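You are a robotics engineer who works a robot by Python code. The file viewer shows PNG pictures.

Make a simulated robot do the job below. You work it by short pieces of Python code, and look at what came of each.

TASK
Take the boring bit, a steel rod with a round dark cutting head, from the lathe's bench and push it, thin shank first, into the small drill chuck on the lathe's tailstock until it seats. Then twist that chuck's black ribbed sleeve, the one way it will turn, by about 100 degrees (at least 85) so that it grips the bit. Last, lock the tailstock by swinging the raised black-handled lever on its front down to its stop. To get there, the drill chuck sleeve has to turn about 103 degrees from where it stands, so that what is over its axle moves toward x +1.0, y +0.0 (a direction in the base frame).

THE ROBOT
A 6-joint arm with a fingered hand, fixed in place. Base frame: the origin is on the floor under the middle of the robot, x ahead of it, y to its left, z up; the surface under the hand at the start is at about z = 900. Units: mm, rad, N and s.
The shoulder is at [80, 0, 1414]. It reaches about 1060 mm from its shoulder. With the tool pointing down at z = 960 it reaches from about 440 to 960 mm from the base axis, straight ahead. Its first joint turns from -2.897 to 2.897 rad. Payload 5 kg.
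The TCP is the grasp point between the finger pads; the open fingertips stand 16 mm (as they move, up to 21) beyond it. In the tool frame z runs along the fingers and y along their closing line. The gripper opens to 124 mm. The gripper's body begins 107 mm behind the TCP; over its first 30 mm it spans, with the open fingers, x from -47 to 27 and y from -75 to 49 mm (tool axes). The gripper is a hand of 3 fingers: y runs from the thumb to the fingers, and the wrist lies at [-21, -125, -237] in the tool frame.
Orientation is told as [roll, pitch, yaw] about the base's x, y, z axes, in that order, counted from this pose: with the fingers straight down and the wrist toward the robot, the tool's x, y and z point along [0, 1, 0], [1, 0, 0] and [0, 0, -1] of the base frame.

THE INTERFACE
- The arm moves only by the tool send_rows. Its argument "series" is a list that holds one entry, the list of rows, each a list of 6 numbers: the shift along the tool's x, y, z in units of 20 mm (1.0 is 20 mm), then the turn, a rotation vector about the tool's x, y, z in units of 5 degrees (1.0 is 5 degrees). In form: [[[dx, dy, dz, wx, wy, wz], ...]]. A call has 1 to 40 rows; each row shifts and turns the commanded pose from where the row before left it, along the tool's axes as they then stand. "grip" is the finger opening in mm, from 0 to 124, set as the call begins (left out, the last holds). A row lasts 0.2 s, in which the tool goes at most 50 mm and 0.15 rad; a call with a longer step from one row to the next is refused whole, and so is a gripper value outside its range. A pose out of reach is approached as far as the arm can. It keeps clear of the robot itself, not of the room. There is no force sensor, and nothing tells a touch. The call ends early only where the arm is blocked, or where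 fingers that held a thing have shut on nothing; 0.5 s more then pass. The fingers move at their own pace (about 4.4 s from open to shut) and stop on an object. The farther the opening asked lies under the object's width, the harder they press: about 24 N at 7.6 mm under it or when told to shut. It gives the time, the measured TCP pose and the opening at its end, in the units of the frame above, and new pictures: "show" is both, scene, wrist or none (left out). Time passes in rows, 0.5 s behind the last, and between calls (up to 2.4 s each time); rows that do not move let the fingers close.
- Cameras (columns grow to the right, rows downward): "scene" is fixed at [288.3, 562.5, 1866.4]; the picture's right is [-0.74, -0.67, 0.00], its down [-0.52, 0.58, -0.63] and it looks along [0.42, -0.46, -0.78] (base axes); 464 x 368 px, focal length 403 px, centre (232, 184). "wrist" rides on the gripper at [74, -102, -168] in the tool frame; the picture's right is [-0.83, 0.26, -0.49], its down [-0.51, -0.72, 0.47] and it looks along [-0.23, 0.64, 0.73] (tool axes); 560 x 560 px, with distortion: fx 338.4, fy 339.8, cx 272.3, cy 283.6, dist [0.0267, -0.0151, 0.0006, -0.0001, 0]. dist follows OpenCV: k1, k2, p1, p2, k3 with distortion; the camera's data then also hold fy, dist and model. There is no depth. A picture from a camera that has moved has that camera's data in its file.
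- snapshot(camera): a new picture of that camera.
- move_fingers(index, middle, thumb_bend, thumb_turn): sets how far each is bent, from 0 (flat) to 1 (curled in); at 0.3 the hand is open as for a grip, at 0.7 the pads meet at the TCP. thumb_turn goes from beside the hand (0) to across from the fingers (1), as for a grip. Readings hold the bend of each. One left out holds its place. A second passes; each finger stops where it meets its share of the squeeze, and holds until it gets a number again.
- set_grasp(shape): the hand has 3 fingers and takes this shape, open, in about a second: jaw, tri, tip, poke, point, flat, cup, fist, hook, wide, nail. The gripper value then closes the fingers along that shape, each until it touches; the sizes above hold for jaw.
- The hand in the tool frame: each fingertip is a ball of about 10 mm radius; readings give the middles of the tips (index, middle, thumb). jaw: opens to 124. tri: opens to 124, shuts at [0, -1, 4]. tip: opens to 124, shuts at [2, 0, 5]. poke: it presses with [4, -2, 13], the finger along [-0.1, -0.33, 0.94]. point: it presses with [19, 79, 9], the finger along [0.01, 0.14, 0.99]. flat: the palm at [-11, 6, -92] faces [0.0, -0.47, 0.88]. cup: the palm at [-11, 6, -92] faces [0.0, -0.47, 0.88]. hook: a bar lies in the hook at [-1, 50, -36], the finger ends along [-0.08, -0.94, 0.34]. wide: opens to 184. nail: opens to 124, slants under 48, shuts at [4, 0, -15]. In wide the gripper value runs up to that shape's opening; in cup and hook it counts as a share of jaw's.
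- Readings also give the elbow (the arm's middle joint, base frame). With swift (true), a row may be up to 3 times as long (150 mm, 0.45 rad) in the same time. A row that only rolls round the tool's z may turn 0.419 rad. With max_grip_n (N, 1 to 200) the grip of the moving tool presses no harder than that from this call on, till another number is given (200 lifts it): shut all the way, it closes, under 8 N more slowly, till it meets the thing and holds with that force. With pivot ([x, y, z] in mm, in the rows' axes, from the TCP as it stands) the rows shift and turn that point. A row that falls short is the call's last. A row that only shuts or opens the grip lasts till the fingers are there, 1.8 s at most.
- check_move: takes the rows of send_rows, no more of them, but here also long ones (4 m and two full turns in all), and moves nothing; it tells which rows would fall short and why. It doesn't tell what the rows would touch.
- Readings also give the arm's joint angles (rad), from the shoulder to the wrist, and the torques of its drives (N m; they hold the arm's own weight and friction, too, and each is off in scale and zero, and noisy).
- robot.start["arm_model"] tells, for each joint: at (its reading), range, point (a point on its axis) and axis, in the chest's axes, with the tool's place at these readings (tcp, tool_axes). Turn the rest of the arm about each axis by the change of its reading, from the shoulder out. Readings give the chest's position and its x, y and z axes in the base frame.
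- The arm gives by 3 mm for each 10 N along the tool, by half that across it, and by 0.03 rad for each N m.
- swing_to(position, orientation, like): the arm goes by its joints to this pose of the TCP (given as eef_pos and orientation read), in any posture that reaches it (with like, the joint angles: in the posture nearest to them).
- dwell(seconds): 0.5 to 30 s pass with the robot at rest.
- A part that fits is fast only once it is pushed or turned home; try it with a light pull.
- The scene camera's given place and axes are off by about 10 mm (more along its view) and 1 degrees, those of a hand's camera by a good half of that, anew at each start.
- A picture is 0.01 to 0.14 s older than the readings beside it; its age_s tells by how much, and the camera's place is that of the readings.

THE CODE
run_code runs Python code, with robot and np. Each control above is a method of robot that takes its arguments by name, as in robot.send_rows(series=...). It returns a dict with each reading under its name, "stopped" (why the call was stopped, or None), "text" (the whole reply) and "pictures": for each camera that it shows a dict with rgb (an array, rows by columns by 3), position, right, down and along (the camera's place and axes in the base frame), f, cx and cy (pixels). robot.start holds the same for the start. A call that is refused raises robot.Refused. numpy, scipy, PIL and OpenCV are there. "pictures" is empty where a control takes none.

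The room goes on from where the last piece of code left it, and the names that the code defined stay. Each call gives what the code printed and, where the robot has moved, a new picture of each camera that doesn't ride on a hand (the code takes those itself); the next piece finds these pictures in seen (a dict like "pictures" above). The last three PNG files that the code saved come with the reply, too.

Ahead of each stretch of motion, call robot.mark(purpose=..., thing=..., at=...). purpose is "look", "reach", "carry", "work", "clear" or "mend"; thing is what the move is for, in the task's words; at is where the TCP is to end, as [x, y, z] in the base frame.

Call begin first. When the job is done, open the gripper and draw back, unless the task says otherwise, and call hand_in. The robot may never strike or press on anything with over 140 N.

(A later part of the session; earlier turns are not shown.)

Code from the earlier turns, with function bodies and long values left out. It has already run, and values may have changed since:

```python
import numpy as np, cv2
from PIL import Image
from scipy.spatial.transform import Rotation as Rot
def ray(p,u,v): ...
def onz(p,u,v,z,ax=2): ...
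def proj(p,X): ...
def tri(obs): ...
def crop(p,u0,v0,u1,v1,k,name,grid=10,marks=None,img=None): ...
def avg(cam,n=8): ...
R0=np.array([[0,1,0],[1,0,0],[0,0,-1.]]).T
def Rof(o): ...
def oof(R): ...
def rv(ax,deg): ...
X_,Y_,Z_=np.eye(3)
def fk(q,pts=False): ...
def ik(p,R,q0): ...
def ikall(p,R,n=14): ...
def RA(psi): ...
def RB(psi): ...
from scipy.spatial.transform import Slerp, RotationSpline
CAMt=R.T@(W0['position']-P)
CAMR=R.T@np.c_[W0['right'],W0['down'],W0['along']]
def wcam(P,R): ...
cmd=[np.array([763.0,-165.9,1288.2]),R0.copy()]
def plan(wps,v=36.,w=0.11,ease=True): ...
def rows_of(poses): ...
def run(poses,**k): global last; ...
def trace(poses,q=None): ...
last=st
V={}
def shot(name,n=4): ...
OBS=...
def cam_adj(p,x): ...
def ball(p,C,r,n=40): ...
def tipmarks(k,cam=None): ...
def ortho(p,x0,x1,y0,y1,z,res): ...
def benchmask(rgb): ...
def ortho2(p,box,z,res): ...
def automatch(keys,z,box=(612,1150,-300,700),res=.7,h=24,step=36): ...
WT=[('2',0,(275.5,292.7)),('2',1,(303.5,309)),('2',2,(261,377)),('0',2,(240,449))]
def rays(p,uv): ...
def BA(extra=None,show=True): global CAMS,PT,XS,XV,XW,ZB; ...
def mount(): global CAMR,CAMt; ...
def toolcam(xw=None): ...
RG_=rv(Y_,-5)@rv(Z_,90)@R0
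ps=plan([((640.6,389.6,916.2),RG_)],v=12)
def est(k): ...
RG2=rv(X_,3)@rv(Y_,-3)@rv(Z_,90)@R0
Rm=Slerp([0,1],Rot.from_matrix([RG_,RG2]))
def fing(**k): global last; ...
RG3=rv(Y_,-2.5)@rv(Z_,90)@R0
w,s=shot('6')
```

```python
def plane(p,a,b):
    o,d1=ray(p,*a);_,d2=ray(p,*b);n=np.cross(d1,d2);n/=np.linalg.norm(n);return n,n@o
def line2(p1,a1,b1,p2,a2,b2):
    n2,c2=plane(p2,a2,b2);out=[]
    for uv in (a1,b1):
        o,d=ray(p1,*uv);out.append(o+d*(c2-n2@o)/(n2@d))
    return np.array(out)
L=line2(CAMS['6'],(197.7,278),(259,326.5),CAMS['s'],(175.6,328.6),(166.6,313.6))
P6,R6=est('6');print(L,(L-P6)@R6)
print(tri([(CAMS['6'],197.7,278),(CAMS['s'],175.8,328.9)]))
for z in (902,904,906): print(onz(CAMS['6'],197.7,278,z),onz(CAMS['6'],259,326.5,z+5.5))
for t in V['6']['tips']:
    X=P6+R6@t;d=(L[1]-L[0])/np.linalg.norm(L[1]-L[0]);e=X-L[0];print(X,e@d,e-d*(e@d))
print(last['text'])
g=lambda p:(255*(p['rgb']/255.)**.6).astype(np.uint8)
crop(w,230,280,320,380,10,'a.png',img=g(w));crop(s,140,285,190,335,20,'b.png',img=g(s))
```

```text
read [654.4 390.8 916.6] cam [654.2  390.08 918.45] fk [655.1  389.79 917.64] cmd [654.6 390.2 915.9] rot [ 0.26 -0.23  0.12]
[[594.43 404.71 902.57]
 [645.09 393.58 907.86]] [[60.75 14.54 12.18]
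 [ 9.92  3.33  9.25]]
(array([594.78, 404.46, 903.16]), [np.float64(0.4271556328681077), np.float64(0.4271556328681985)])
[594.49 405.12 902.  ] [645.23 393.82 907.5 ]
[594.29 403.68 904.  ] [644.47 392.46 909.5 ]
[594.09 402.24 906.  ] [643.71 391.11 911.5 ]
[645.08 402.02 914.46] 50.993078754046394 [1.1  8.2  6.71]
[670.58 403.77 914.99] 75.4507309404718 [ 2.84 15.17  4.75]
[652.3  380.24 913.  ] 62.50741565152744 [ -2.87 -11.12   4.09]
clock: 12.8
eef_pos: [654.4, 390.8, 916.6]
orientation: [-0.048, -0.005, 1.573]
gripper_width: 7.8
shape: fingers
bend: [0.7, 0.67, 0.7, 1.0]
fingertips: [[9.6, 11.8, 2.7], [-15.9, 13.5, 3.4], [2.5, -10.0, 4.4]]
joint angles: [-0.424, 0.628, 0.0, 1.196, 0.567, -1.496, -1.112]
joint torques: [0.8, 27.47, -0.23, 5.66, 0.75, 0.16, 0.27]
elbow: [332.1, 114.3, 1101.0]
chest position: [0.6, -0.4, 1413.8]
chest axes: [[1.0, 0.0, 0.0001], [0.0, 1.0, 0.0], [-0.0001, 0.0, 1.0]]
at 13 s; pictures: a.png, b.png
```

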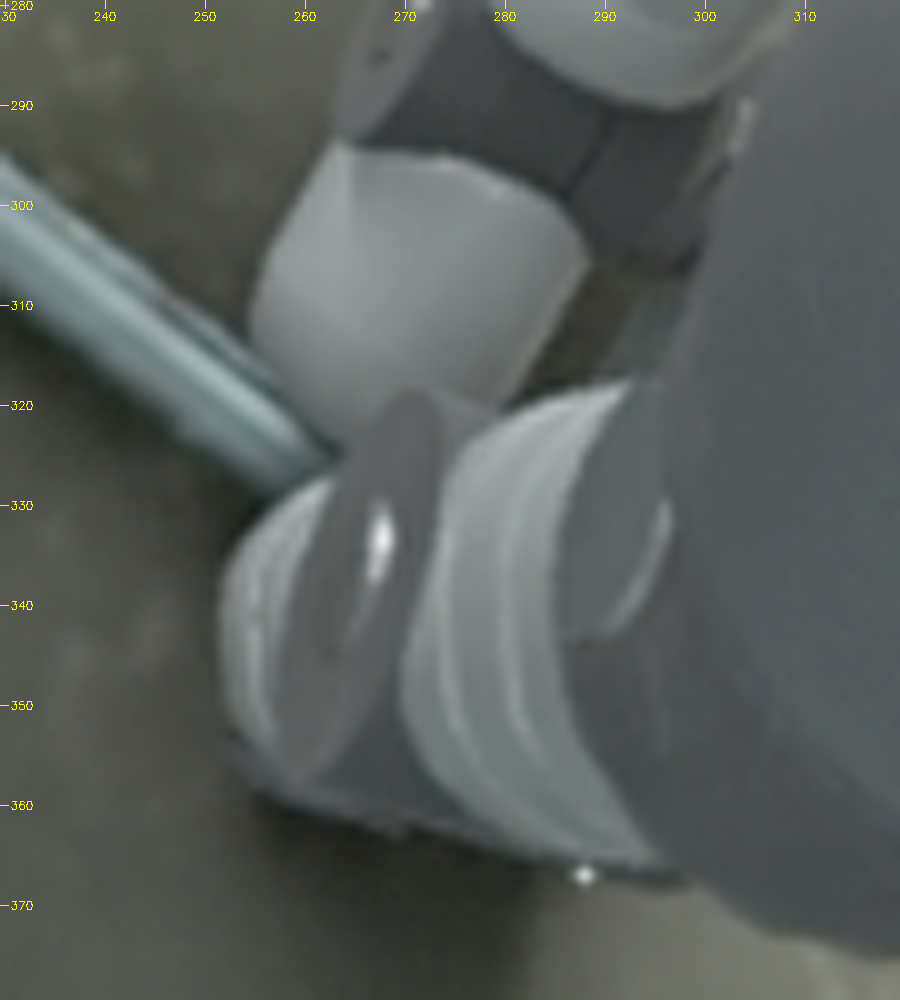

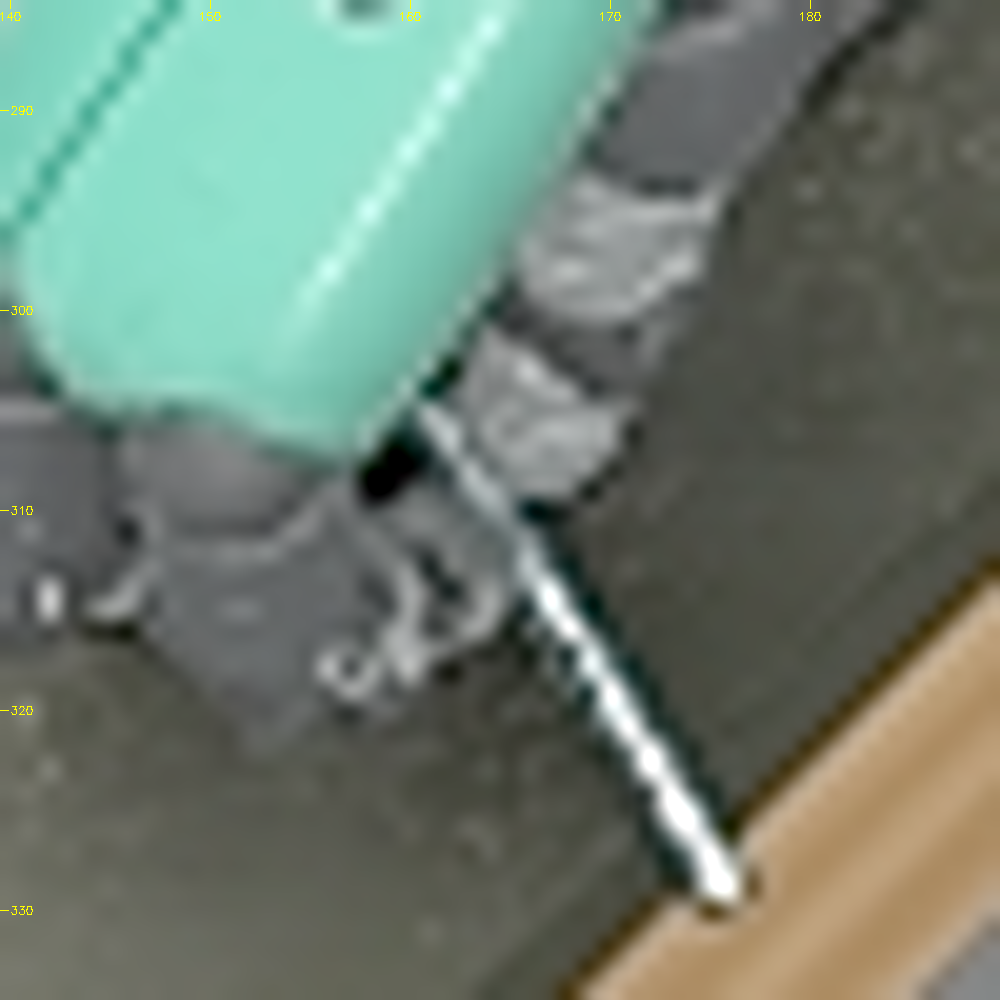

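```python
robot.mark(purpose='carry',thing='boring bit',at=[795,365,1208])
p0=cmd[0].copy()
run([(p0+[0,0,4],RG3),(p0+[0,0,11],RG3),(p0+[0,0,18],RG3)])
w,s=shot('7');est('7')
CAMS['7']=cam_adj(w,XW)
crop(w,165,255,315,385,7,'a.png',marks=np.vstack([ball(toolcam(),t,9.5) for t in V['7']['tips']]+[[(197.7,278),(259,326.5)]]))
crop(s,120,265,200,345,12,'b.png',img=g(s))
```

```text
stopped None t 13.8 pos [654.8, 390.0, 931.8] err [ 0.2 -0.2 -2.1] rot err deg [ 0.11 -0.14  0.01] w 2.0
 tips [[10.4, 12.1, 2.8], [-14.4, 17.4, 5.4], [1.5, -2.3, 2.2]] bend [0.7, 0.65, 0.71, 1.0] 
 q [-0.426, 0.634, 0.0, 1.229, 0.564, -1.529, -1.087] tau [0.75, 30.28, -0.31, 7.61, 1.34, 0.54, 0.27]
read [654.8 390.  931.8] cam [654.55 391.05 933.  ] fk [653.89 390.43 933.38] cmd [654.6 390.2 933.9] rot [ 0.12 -0.15  0.01]
at 14 s; pictures: scene, w_7.png, a.png, b.png
```

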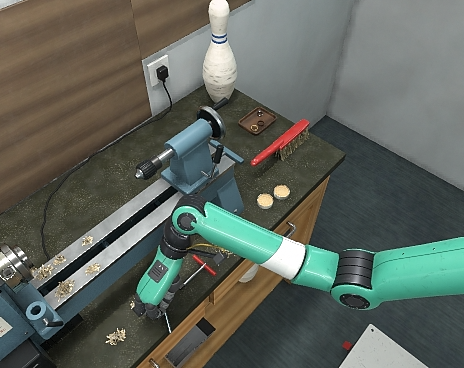

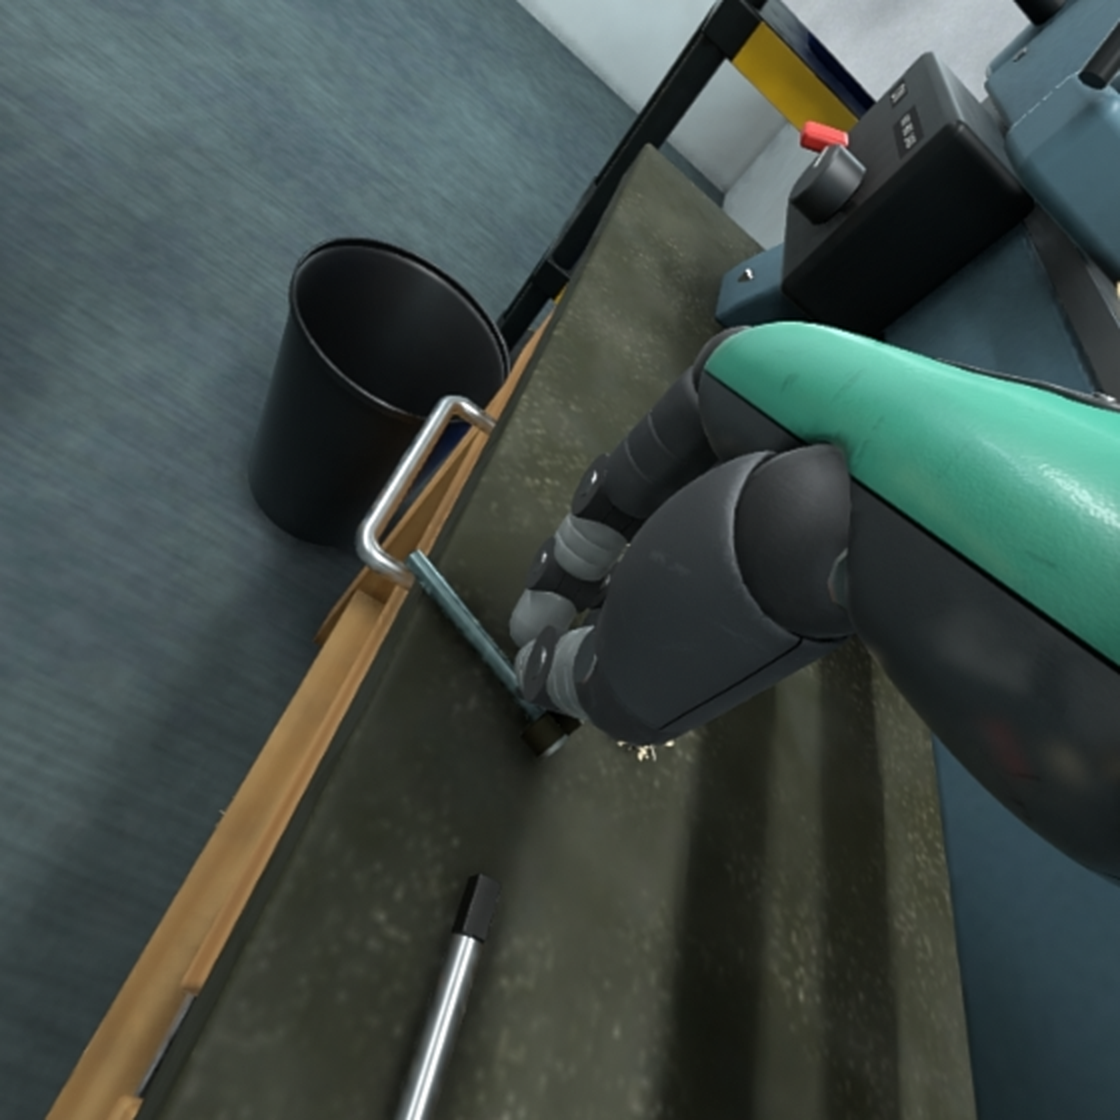

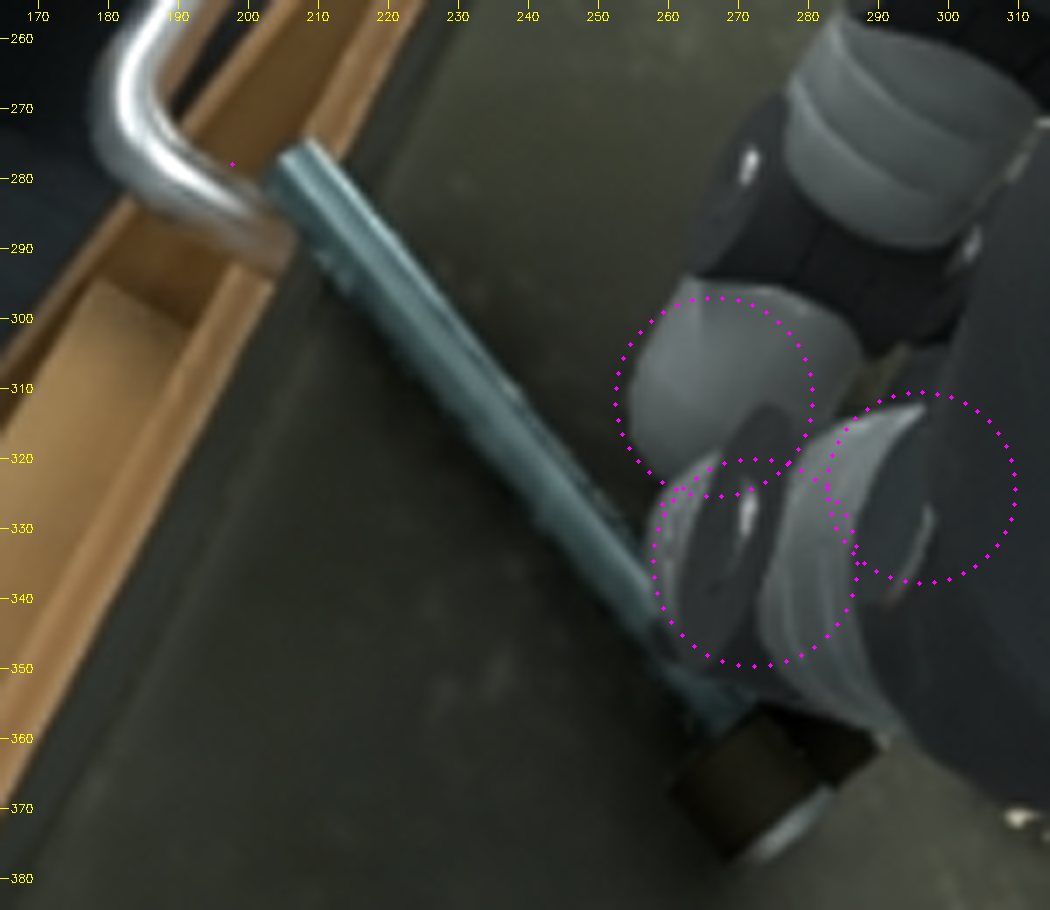

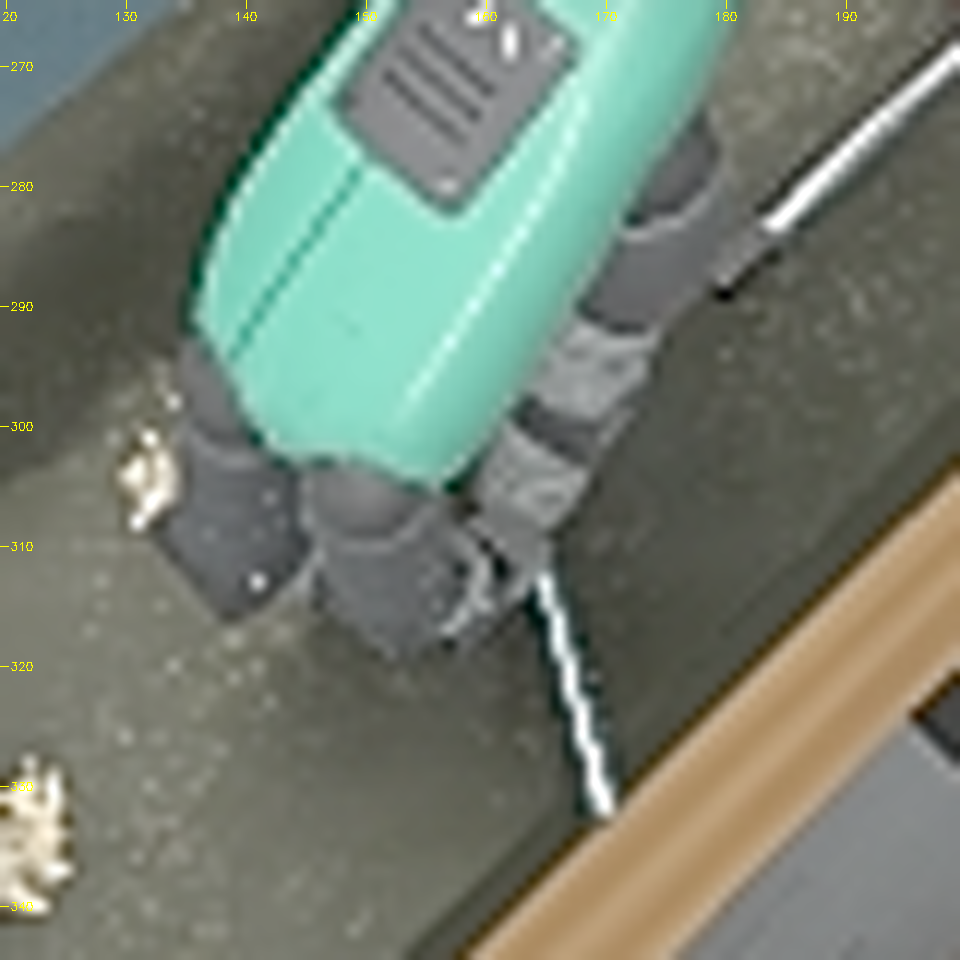

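```python
c7=CAMS['7']
print(tri([(c7,205.5,277),(CAMS['s'],169.8,331.8)]))
tipB=onz(c7,205.5,277,903.2);neck=onz(c7,267,358,910.2);hd=onz(c7,274.3,366.8,911);print(tipB,neck,hd,np.linalg.norm(hd-tipB))
dB=(tipB-hd)/np.linalg.norm(tipB-hd);yawB=np.degrees(np.arctan2(-dB[0],dB[1]));print(dB,yawB)
o=ortho(c7,580,720,320,460,907,.15);Image.fromarray((255*(o/255.)**.55).astype(np.uint8)).save('a.png')
crop(V['7']['w'],240,335,300,395,15,'b.png',img=(255*(V['7']['w']['rgb']/255.)**.45).astype(np.uint8))
```

```text
(array([600.44, 419.07, 904.45]), [np.float64(0.23821495123894157), np.float64(0.23821495123897948)])
[600.83 420.09 903.2 ] [663.64 384.   910.2 ] [670.52 380.49 911.  ] 80.54268261064824
[-0.87  0.49 -0.1 ] 60.3897811744539
at 14 s; pictures: a.png, b.png
```

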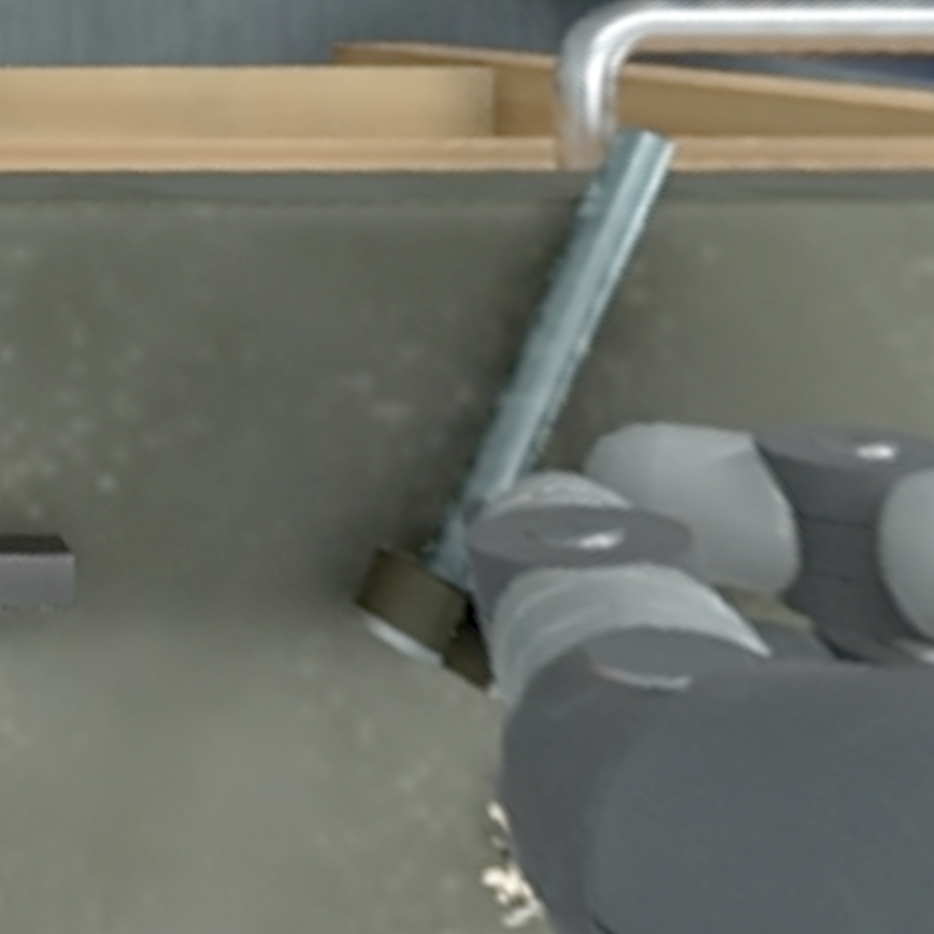

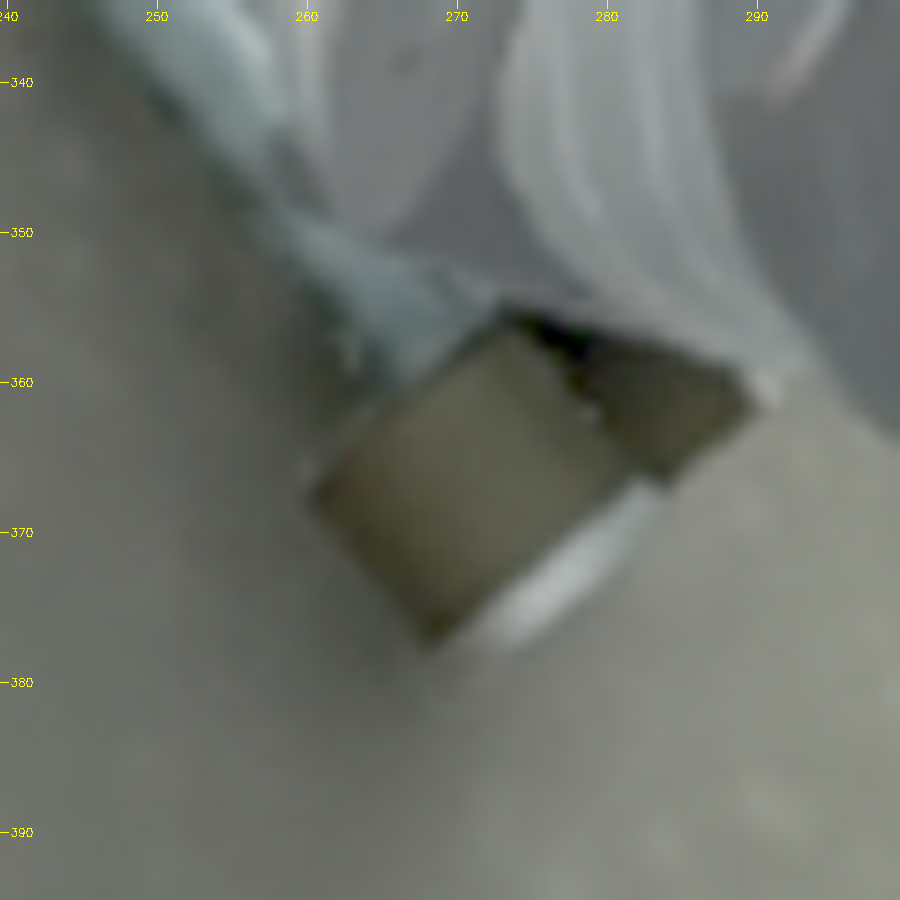

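```python
robot.mark(purpose='mend',thing='boring bit',at=[654,390,905])
RN=rv(Z_,60.3)@R0
run(plan([((653.8,390.0,952),RN)],w=.14))
r=robot.set_grasp(shape='nail');last=r;print(r['text'])
run([(cmd[0].copy(),RN)],grip=20)
```

```text
stopped None t 15.3 pos [654.4, 390.9, 951.0] err [ 0.6  0.9 -1. ] rot err deg [ 0.04 -0.16 -0.02] w 2.0
 tips [[10.4, 12.1, 2.8], [-14.5, 15.1, 4.9], [1.5, -2.3, 2.2]] bend [0.7, 0.66, 0.71, 1.0] 
 q [-0.473, 0.529, 0.0, 1.457, 0.339, -1.431, -0.531] tau [0.28, 27.83, 0.11, 8.85, 0.71, 1.16, 0.13]
clock: 16.2
eef_pos: [654.4, 390.8, 950.7]
orientation: [-0.004, 0.0, 1.055]
gripper_width: 111.5
shape: nail
bend: [0.31, 0.91, 0.34, 0.98]
fingertips: [[0.9, 70.1, 3.0], [-13.5, -4.8, -53.2], [0.6, -69.7, 2.7]]
joint angles: [-0.473, 0.529, 0.0, 1.457, 0.339, -1.431, -0.534]
joint torques: [1.34, 28.29, -0.35, 8.05, 0.84, 1.07, 0.21]
elbow: [299.2, 111.4, 1075.1]
chest position: [0.7, -0.4, 1413.8]
chest axes: [[1.0, 0.0, 0.0], [0.0, 1.0, 0.0], [0.0, 0.0, 1.0]]
stopped None t 18.8 pos [654.4, 390.8, 950.6] err [ 0.6  0.8 -1.4] rot err deg [ 0.06 -0.23  0.15] w 20.8
 tips [[4.7, 19.9, -15.1], [-13.3, -3.6, -56.1], [2.5, -20.5, -17.1]] bend [0.72, 0.93, 0.5, 1.0] 
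 q [-0.473, 0.529, 0.0, 1.457, 0.339, -1.431, -0.534] tau [1.12, 28.25, -0.11, 7.85, 0.86, 1.08, 0.24]
at 19 s; pictures: scene
```

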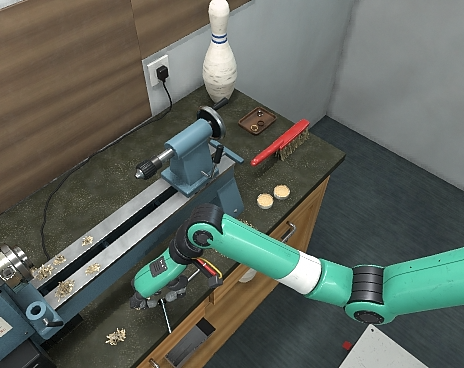

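```python
w,s=shot('8');est('8')
CAMS['8']=cam_adj(w,XW)
crop(w,150,255,330,415,6,'a.png',img=g(w),marks=np.vstack([ball(toolcam(),t,9.5) for t in V['8']['tips'][[0,2]]]+[proj(CAMS['8'],np.linspace(tipB,hd,9))]))
crop(s,120,265,200,345,12,'b.png',img=g(s))
```

```text
read [654.4 390.8 950.6] cam [655.11 390.83 951.27] fk [654.38 390.63 950.6 ] cmd [653.8 390.  952. ] rot [ 0.01 -0.17  0.16]
at 19 s; pictures: w_8.png, a.png, b.png
```

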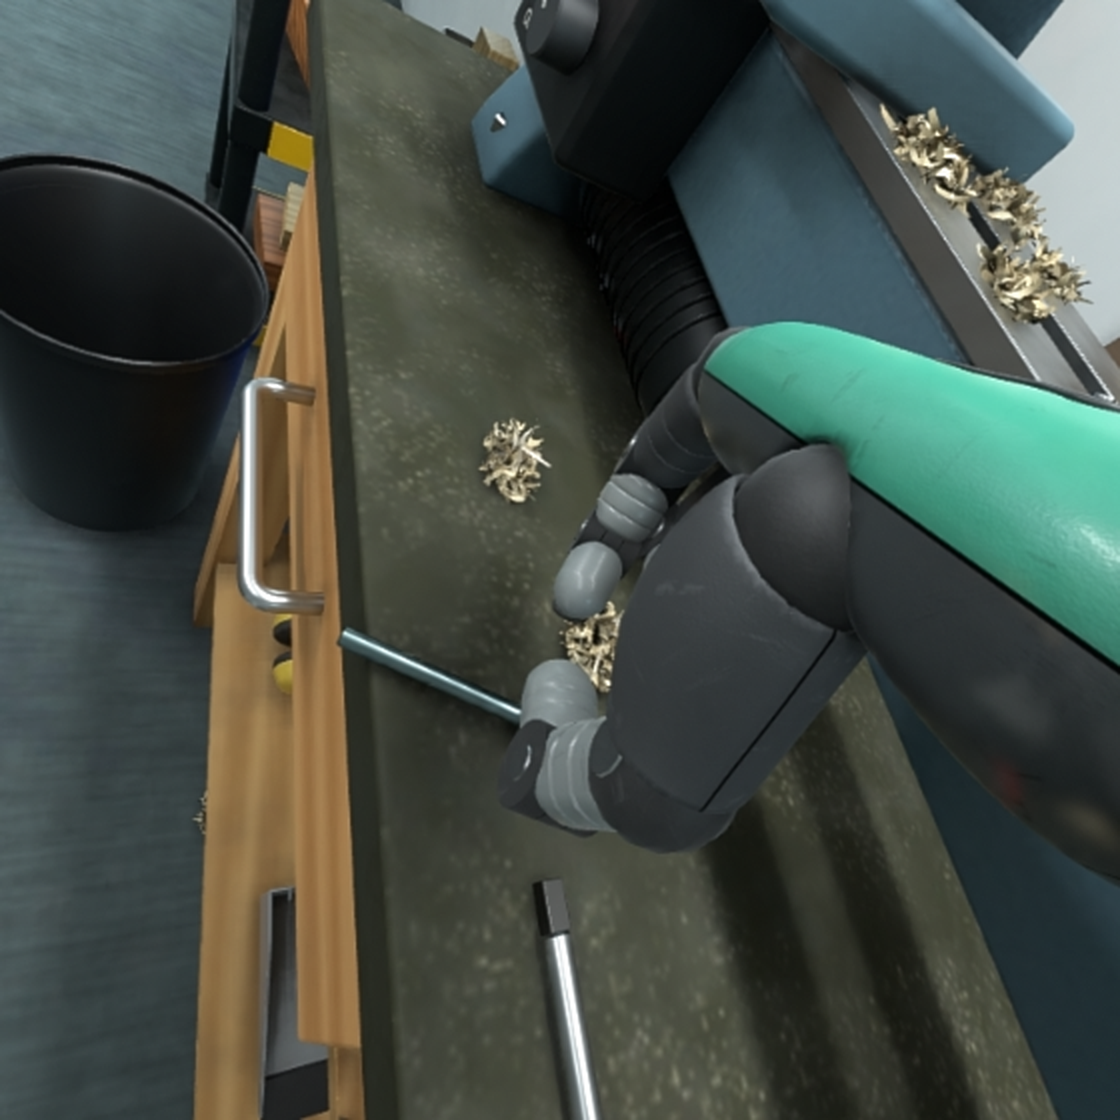

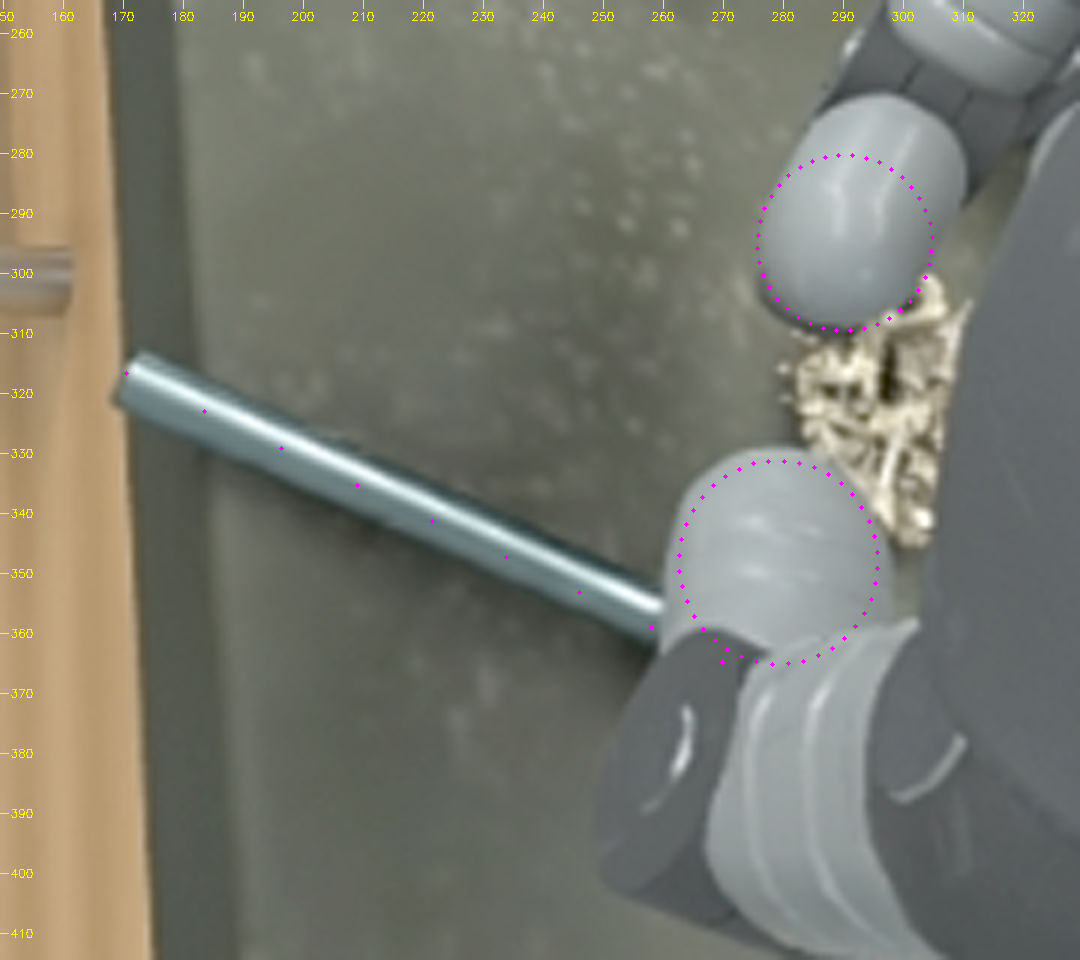

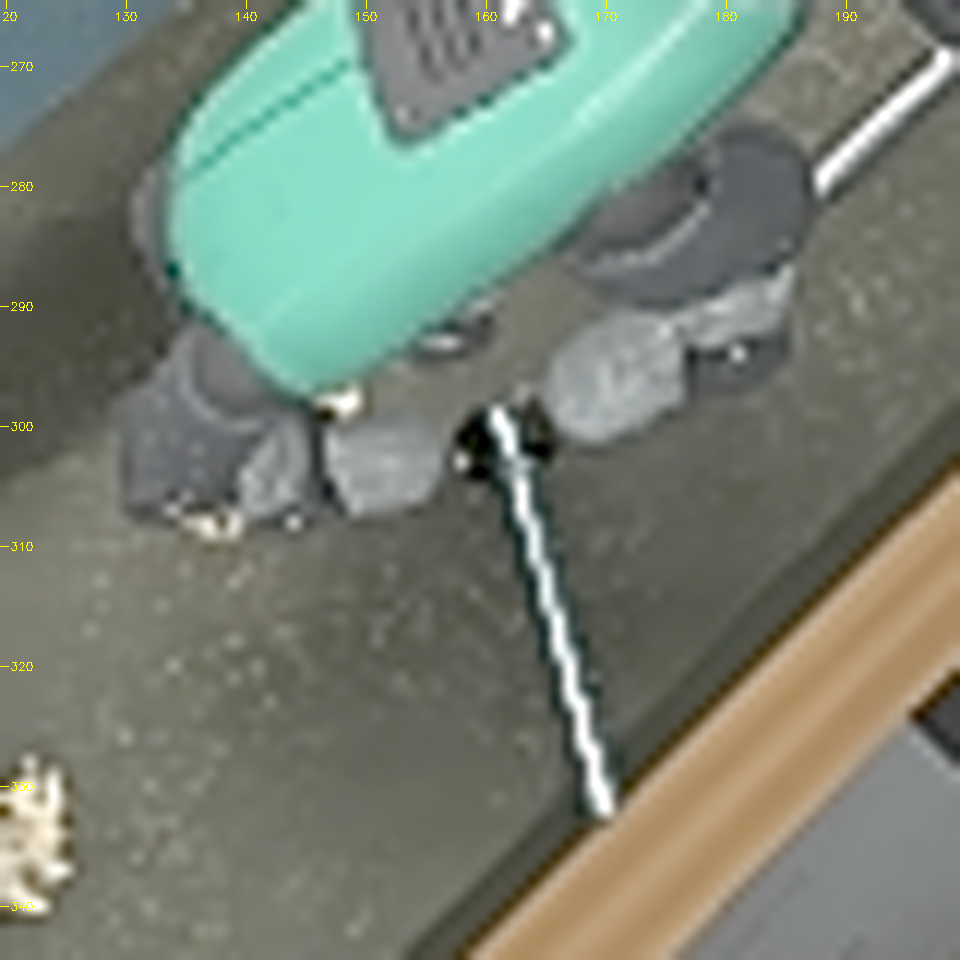

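```python
mount()
automatch(['8','3','4','5','7','6','2','0','1','s'],900)
WT+= [('8',0,(290.5,294.7)),('8',2,(279.2,347.6)),('3',0,(273,299.3)),('5',0,(271.3,306))]
OBS['btip2']={'s':(169.8,331.8),'7':(205.5,277),'8':(170.8,317.2)}
OBS['btip'].update({'4':(208,303),'5':(188.7,294.5)})
BA()
print(onz(CAMS['8'],170.8,317.2,903.2),onz(CAMS['8'],258,358.5,910.2),onz(CAMS['7'],274.3,366.8,911),onz(CAMS['7'],250,333,908.5))
```

```text
mount [  72.97 -102.2  -166.97] [[71.8, -101.6, -165.5], [72.3, -102.3, -166.2], [72.9, -102.9, -167.0], [74.9, -102.4, -166.1], [71.8, -101.8, -167.9], [74.5, -103.0, -167.6], [73.0, -102.9, -168.1], [73.2, -101.3, -167.3], [72.3, -101.7, -167.0]]
{('0', 's'): 41, ('2', 's'): 10, ('8', '3', '4', '5', '7', '6', '2', 's'): 2, ('3', '7', '2', 's'): 2, ('3', '2', 's'): 2, ('8', '2', 's'): 14, ('8', 's'): 1, ('8', '6'): 1, ('8', '5', '7', '6'): 2, ('8', '4', '5', '7', '6'): 2, ('8', '3', '4', '5', '7', '6'): 4, ('1', 's'): 10, ('3', '4', '5', '7', '6', '2', 's'): 4, ('3', '5', '7', '6', '2', 's'): 1, ('8', '2'): 11, ('0', '1', 's'): 11, ('2', '1', 's'): 4, ('3', '7', '6', '2'): 1, ('7', '6', '2'): 1, ('0', '1'): 25, ('4', '7', '6', '2', 's'): 1, ('8', '1'): 1, ('3', '4', '5', '7', '6', '2'): 14, ('4', '5', '7', '6', '2'): 1, ('3', '4', '5', '7', '6'): 4, ('3', '4', '5', '7'): 1, ('3', '7'): 1, ('8', '5', '6'): 1, ('8', '4', '5', '6'): 1, ('4', '5', '6'): 3, ('4', '5'): 3, ('2', '1'): 1, ('2', '0', '1', 's'): 5, ('2', '0', '1'): 1}
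scene [ 1.26  1.01 -7.34 -0.31  0.48 -0.52] [1.94 1.59 1.3  0.08 0.11 0.06] 
wrist [  1.42   9.8  -15.59  -0.29   0.21  -0.04] [0.34 0.43 0.67 0.07 0.06 0.07] cost 99.54463633290149 1205 bench 899.7934266719124 0.9495705103110027
[[-0.39 -0.4  -0.25 -0.03 -0.06  0.05]
 [ 0.05  0.17 -0.68  0.07 -0.03 -0.03]
 [ 0.64  0.25  0.21 -0.04 -0.02 -0.03]
 [ 1.95  0.32 -0.03 -0.04 -0.02  0.  ]
 [-0.7  -0.13  0.51  0.06  0.03  0.06]
 [-0.37  0.24 -0.04 -0.05 -0.    0.02]
 [ 0.28  0.06  0.84 -0.04  0.06 -0.04]
 [-0.85 -0.14 -0.62  0.03  0.06 -0.01]
 [-0.34  0.15 -0.27 -0.01  0.01 -0.02]]
nose [ 802.36  292.26 1205.01] [1.24 0.64 0.75] {'s': [-1.2, 0.6], '1': [-0.1, -0.3], '2': [0.3, 0.5]}
levtop [ 727.05  108.11 1210.06] [1.77 0.63 1.22] {'s': [0.0, -0.2], '1': [-0.1, 0.0]}
levpiv [ 731.26  138.47 1126.98] [1.76 0.69 1.64] {'s': [-0.1, -1.0], '1': [-0.3, 0.1]}
bedc [ 748.52   30.92 1077.39] [1.12 0.82 1.  ] {'s': [0.1, -0.1], '1': [-0.1, 0.1], '2': [0.0, -0.1]}
bedc2 [ 786.04   30.07 1076.96] [1.04 0.67 1.32] {'0': [-0.2, -0.5], '1': [0.1, 0.7]}
bedc3 [ 814.25   30.51 1076.44] [1.14 0.69 1.38] {'0': [-0.0, -0.1], '1': [0.0, 0.1]}
bedc4 [ 851.19   30.62 1077.12] [1.32 0.74 1.48] {'0': [-0.1, -0.2], '1': [0.0, 0.3]}
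bolt [713.38  65.07 923.34] [1.16 0.82 1.64] {'s': [-0.0, 0.6], '1': [-0.1, 0.5], '2': [0.4, -0.5]}
cookie1 [678.8  -27.85 915.22] [2.59 1.59 4.91] {'s': [-0.0, -0.1], '1': [-0.0, 0.0]}
cookie2 [664.37 -89.88 912.64] [0.97 0.85 2.96] {'s': [0.0, 0.0], '0': [-0.0, -0.0]}
ring [ 904.16 -244.14  911.07] [1.59 1.34 1.48] {'s': [0.1, -0.1], '0': [0.0, -0.2], '1': [-0.1, -0.0], '2': [-0.0, 0.2]}
ring3 [ 938.99 -314.52  908.08] [1.82 1.64 1.58] {'s': [-0.1, -0.1], '0': [0.3, -0.2], '1': [-0.6, -0.2], '2': [0.1, 0.4]}
hole [769.23 -83.51 977.47] [1.27 0.85 2.93] {'s': [-0.2, -0.1], '0': [-0.0, 0.1]}
hand [ 800.4    10.55 1243.33] [1.15 0.8  1.47] {'s': [0.2, 0.2], '0': [0.0, -0.1]}
plug [1196.94 -110.56 1062.75] [3.79 1.43 2.81] {'s': [-0.1, -0.2], '0': [-0.1, 0.1]}
btip [595.81 390.23 902.2 ] [0.57 0.72 1.3 ] {'s': [0.3, 0.1], '2': [-0.3, 0.6], '3': [-0.7, -0.3], '4': [0.5, 0.3], '5': [0.7, -0.0]}
bhead [673.85 390.04 911.13] [1.86 0.92 2.9 ] {'s': [0.1, 0.2], '2': [0.1, -0.0]}
keyend [664.91 328.79 905.74] [2.3  0.69 3.8 ] {'s': [-0.0, -0.0], '2': [-0.0, 0.0]}
keyx [667.08 239.27 902.02] [3.49 1.31 5.8 ] {'s': [-0.0, 0.1], '2': [0.0, 0.0]}
red1 [706.25 239.67 903.12] [3.44 1.19 4.88] {'s': [-0.1, 0.3], '2': [0.1, 0.0]}
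red2 [627.02 239.59 904.37] [3.52 1.51 7.1 ] {'s': [-0.0, -0.2], '2': [-0.1, 0.0]}
foot1 [709.55  97.64 902.11] [1.17 0.74 1.74] {'1': [-0.0, 0.1], '2': [0.0, -0.0]}
k1 [661.37 330.   908.66] [1.74 0.84 3.33] {'2': [0.0, -0.2], '3': [-0.1, 0.1]}
k2 [668.06 329.52 910.07] [1.9  0.86 3.47] {'2': [0.0, -0.1], '3': [-0.0, 0.0]}
btip2 [600.24 418.59 904.28] [0.64 0.89 1.55] {'s': [0.4, 0.1], '7': [0.2, 0.1], '8': [-0.1, -0.0]}
[600.61 419.03 903.2 ] [661.07 385.2  910.2 ] [669.56 379.77 911.  ] [645.3  394.61 908.5 ]
at 19 s; pictures: none, as the robot has not moved
```

```python
robot.mark(purpose='reach',thing='boring bit',at=[654,390,896])
run(plan([((653.2,389.3,896.3),RN)],v=14))
w,s=shot('9');est('9')
CAMS['9']=cam_adj(w,XW)
crop(w,170,245,330,395,7,'a.png',img=g(w),marks=np.vstack([ball(toolcam(),t,9.5) for t in V['9']['tips'][[0,2]]]+[proj(CAMS['9'],np.linspace([600.6,419,903.2],[669.6,379.9,911],9))]))
```

```text
stopped None t 20.4 pos [652.6, 389.7, 895.8] err [-0.6  0.4 -0.5] rot err deg [ 0.06 -0.23  0.15] w 20.0
 tips [[4.7, 19.9, -15.1], [-13.3, -3.6, -56.1], [2.5, -20.5, -17.1]] bend [0.72, 0.93, 0.5, 1.0] 
 q [-0.473, 0.492, 0.0, 1.367, 0.347, -1.311, -0.578] tau [0.91, 27.34, -0.43, 8.71, 0.79, 0.98, 0.35]
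read [652.6 389.7 895.8] cam [652.96 389.59 895.99] fk [653.41 389.92 896.21] cmd [653.2 389.3 896.3] rot [-0.04 -0.2   0.15]
at 20 s; pictures: scene, w_9.png, a.png
```

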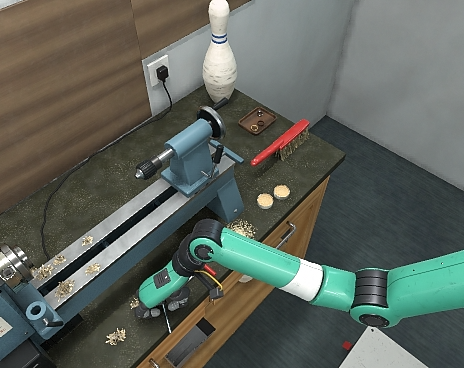

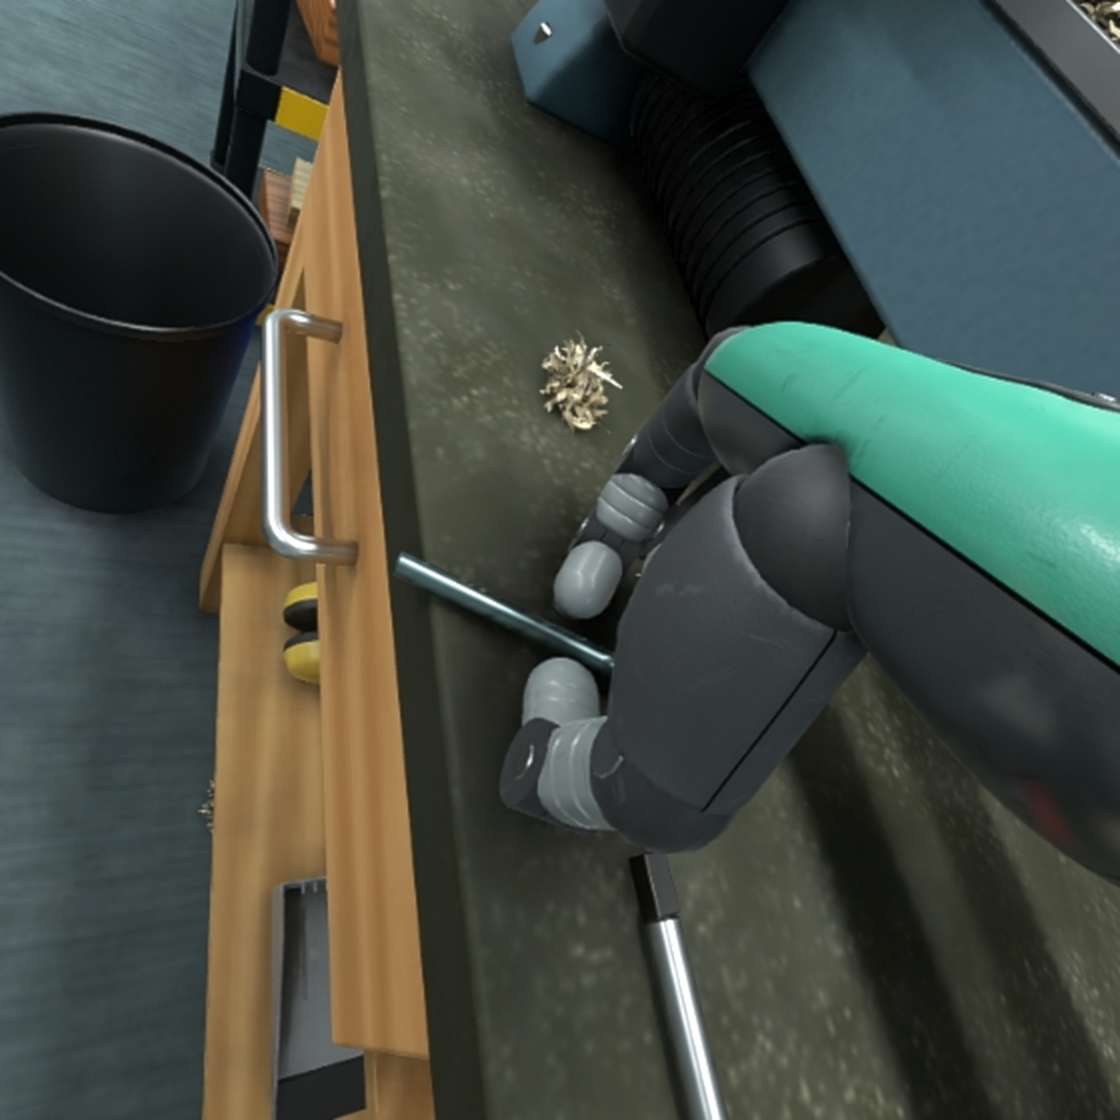

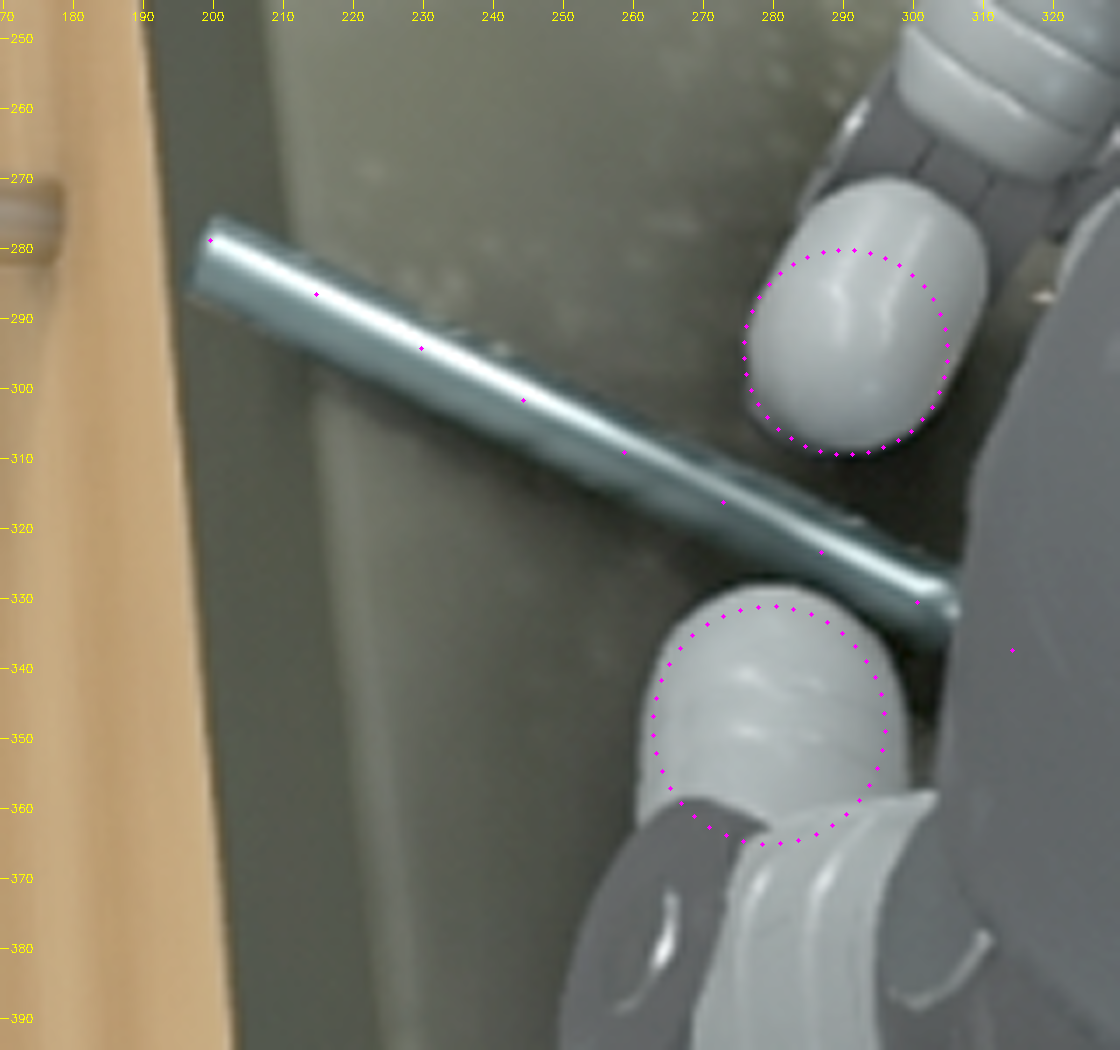

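```python
p=np.array([653.2,389.0,895.0])
run([(p,RN)]*6,grip=0,max_grip_n=5)
def view(k,box=(170,245,330,395),sbox=(120,265,200,345),line=None):
    w,s=shot(k);est(k);CAMS[k]=cam_adj(w,XW)
    m=[ball(toolcam(),t,9.5) for t in V[k]['tips'][[0,2]]]
    if line is not None: m.append(line)
    crop(w,*box,7,'a.png',img=g(w),marks=np.vstack(m));crop(s,*sbox,12,'b.png',img=g(s));return w,s
w,s=view('10',line=np.linspace((199,280.5),(303,332),6))
```

```text
stopped None t 22.1 pos [653.5, 390.0, 894.5] err [ 0.3  1.  -0.5] rot err deg [-0.04 -0.18  0.15] w 4.0
 tips [[5.8, 10.0, -14.4], [-12.8, -4.6, -63.0], [3.2, -13.7, -17.2]] bend [0.75, 0.96, 0.5, 1.0] 
 q [-0.473, 0.49, 0.0, 1.367, 0.349, -1.309, -0.579] tau [0.84, 28.03, -0.27, 8.83, 0.74, 0.94, 0.33]
read [653.5 390.  894.5] cam [653.41 389.18 894.67] fk [652.69 390.05 895.18] cmd [653.2 389.  895. ] rot [-0.03 -0.19  0.17]
at 22 s; pictures: scene, w_10.png, a.png, b.png
```

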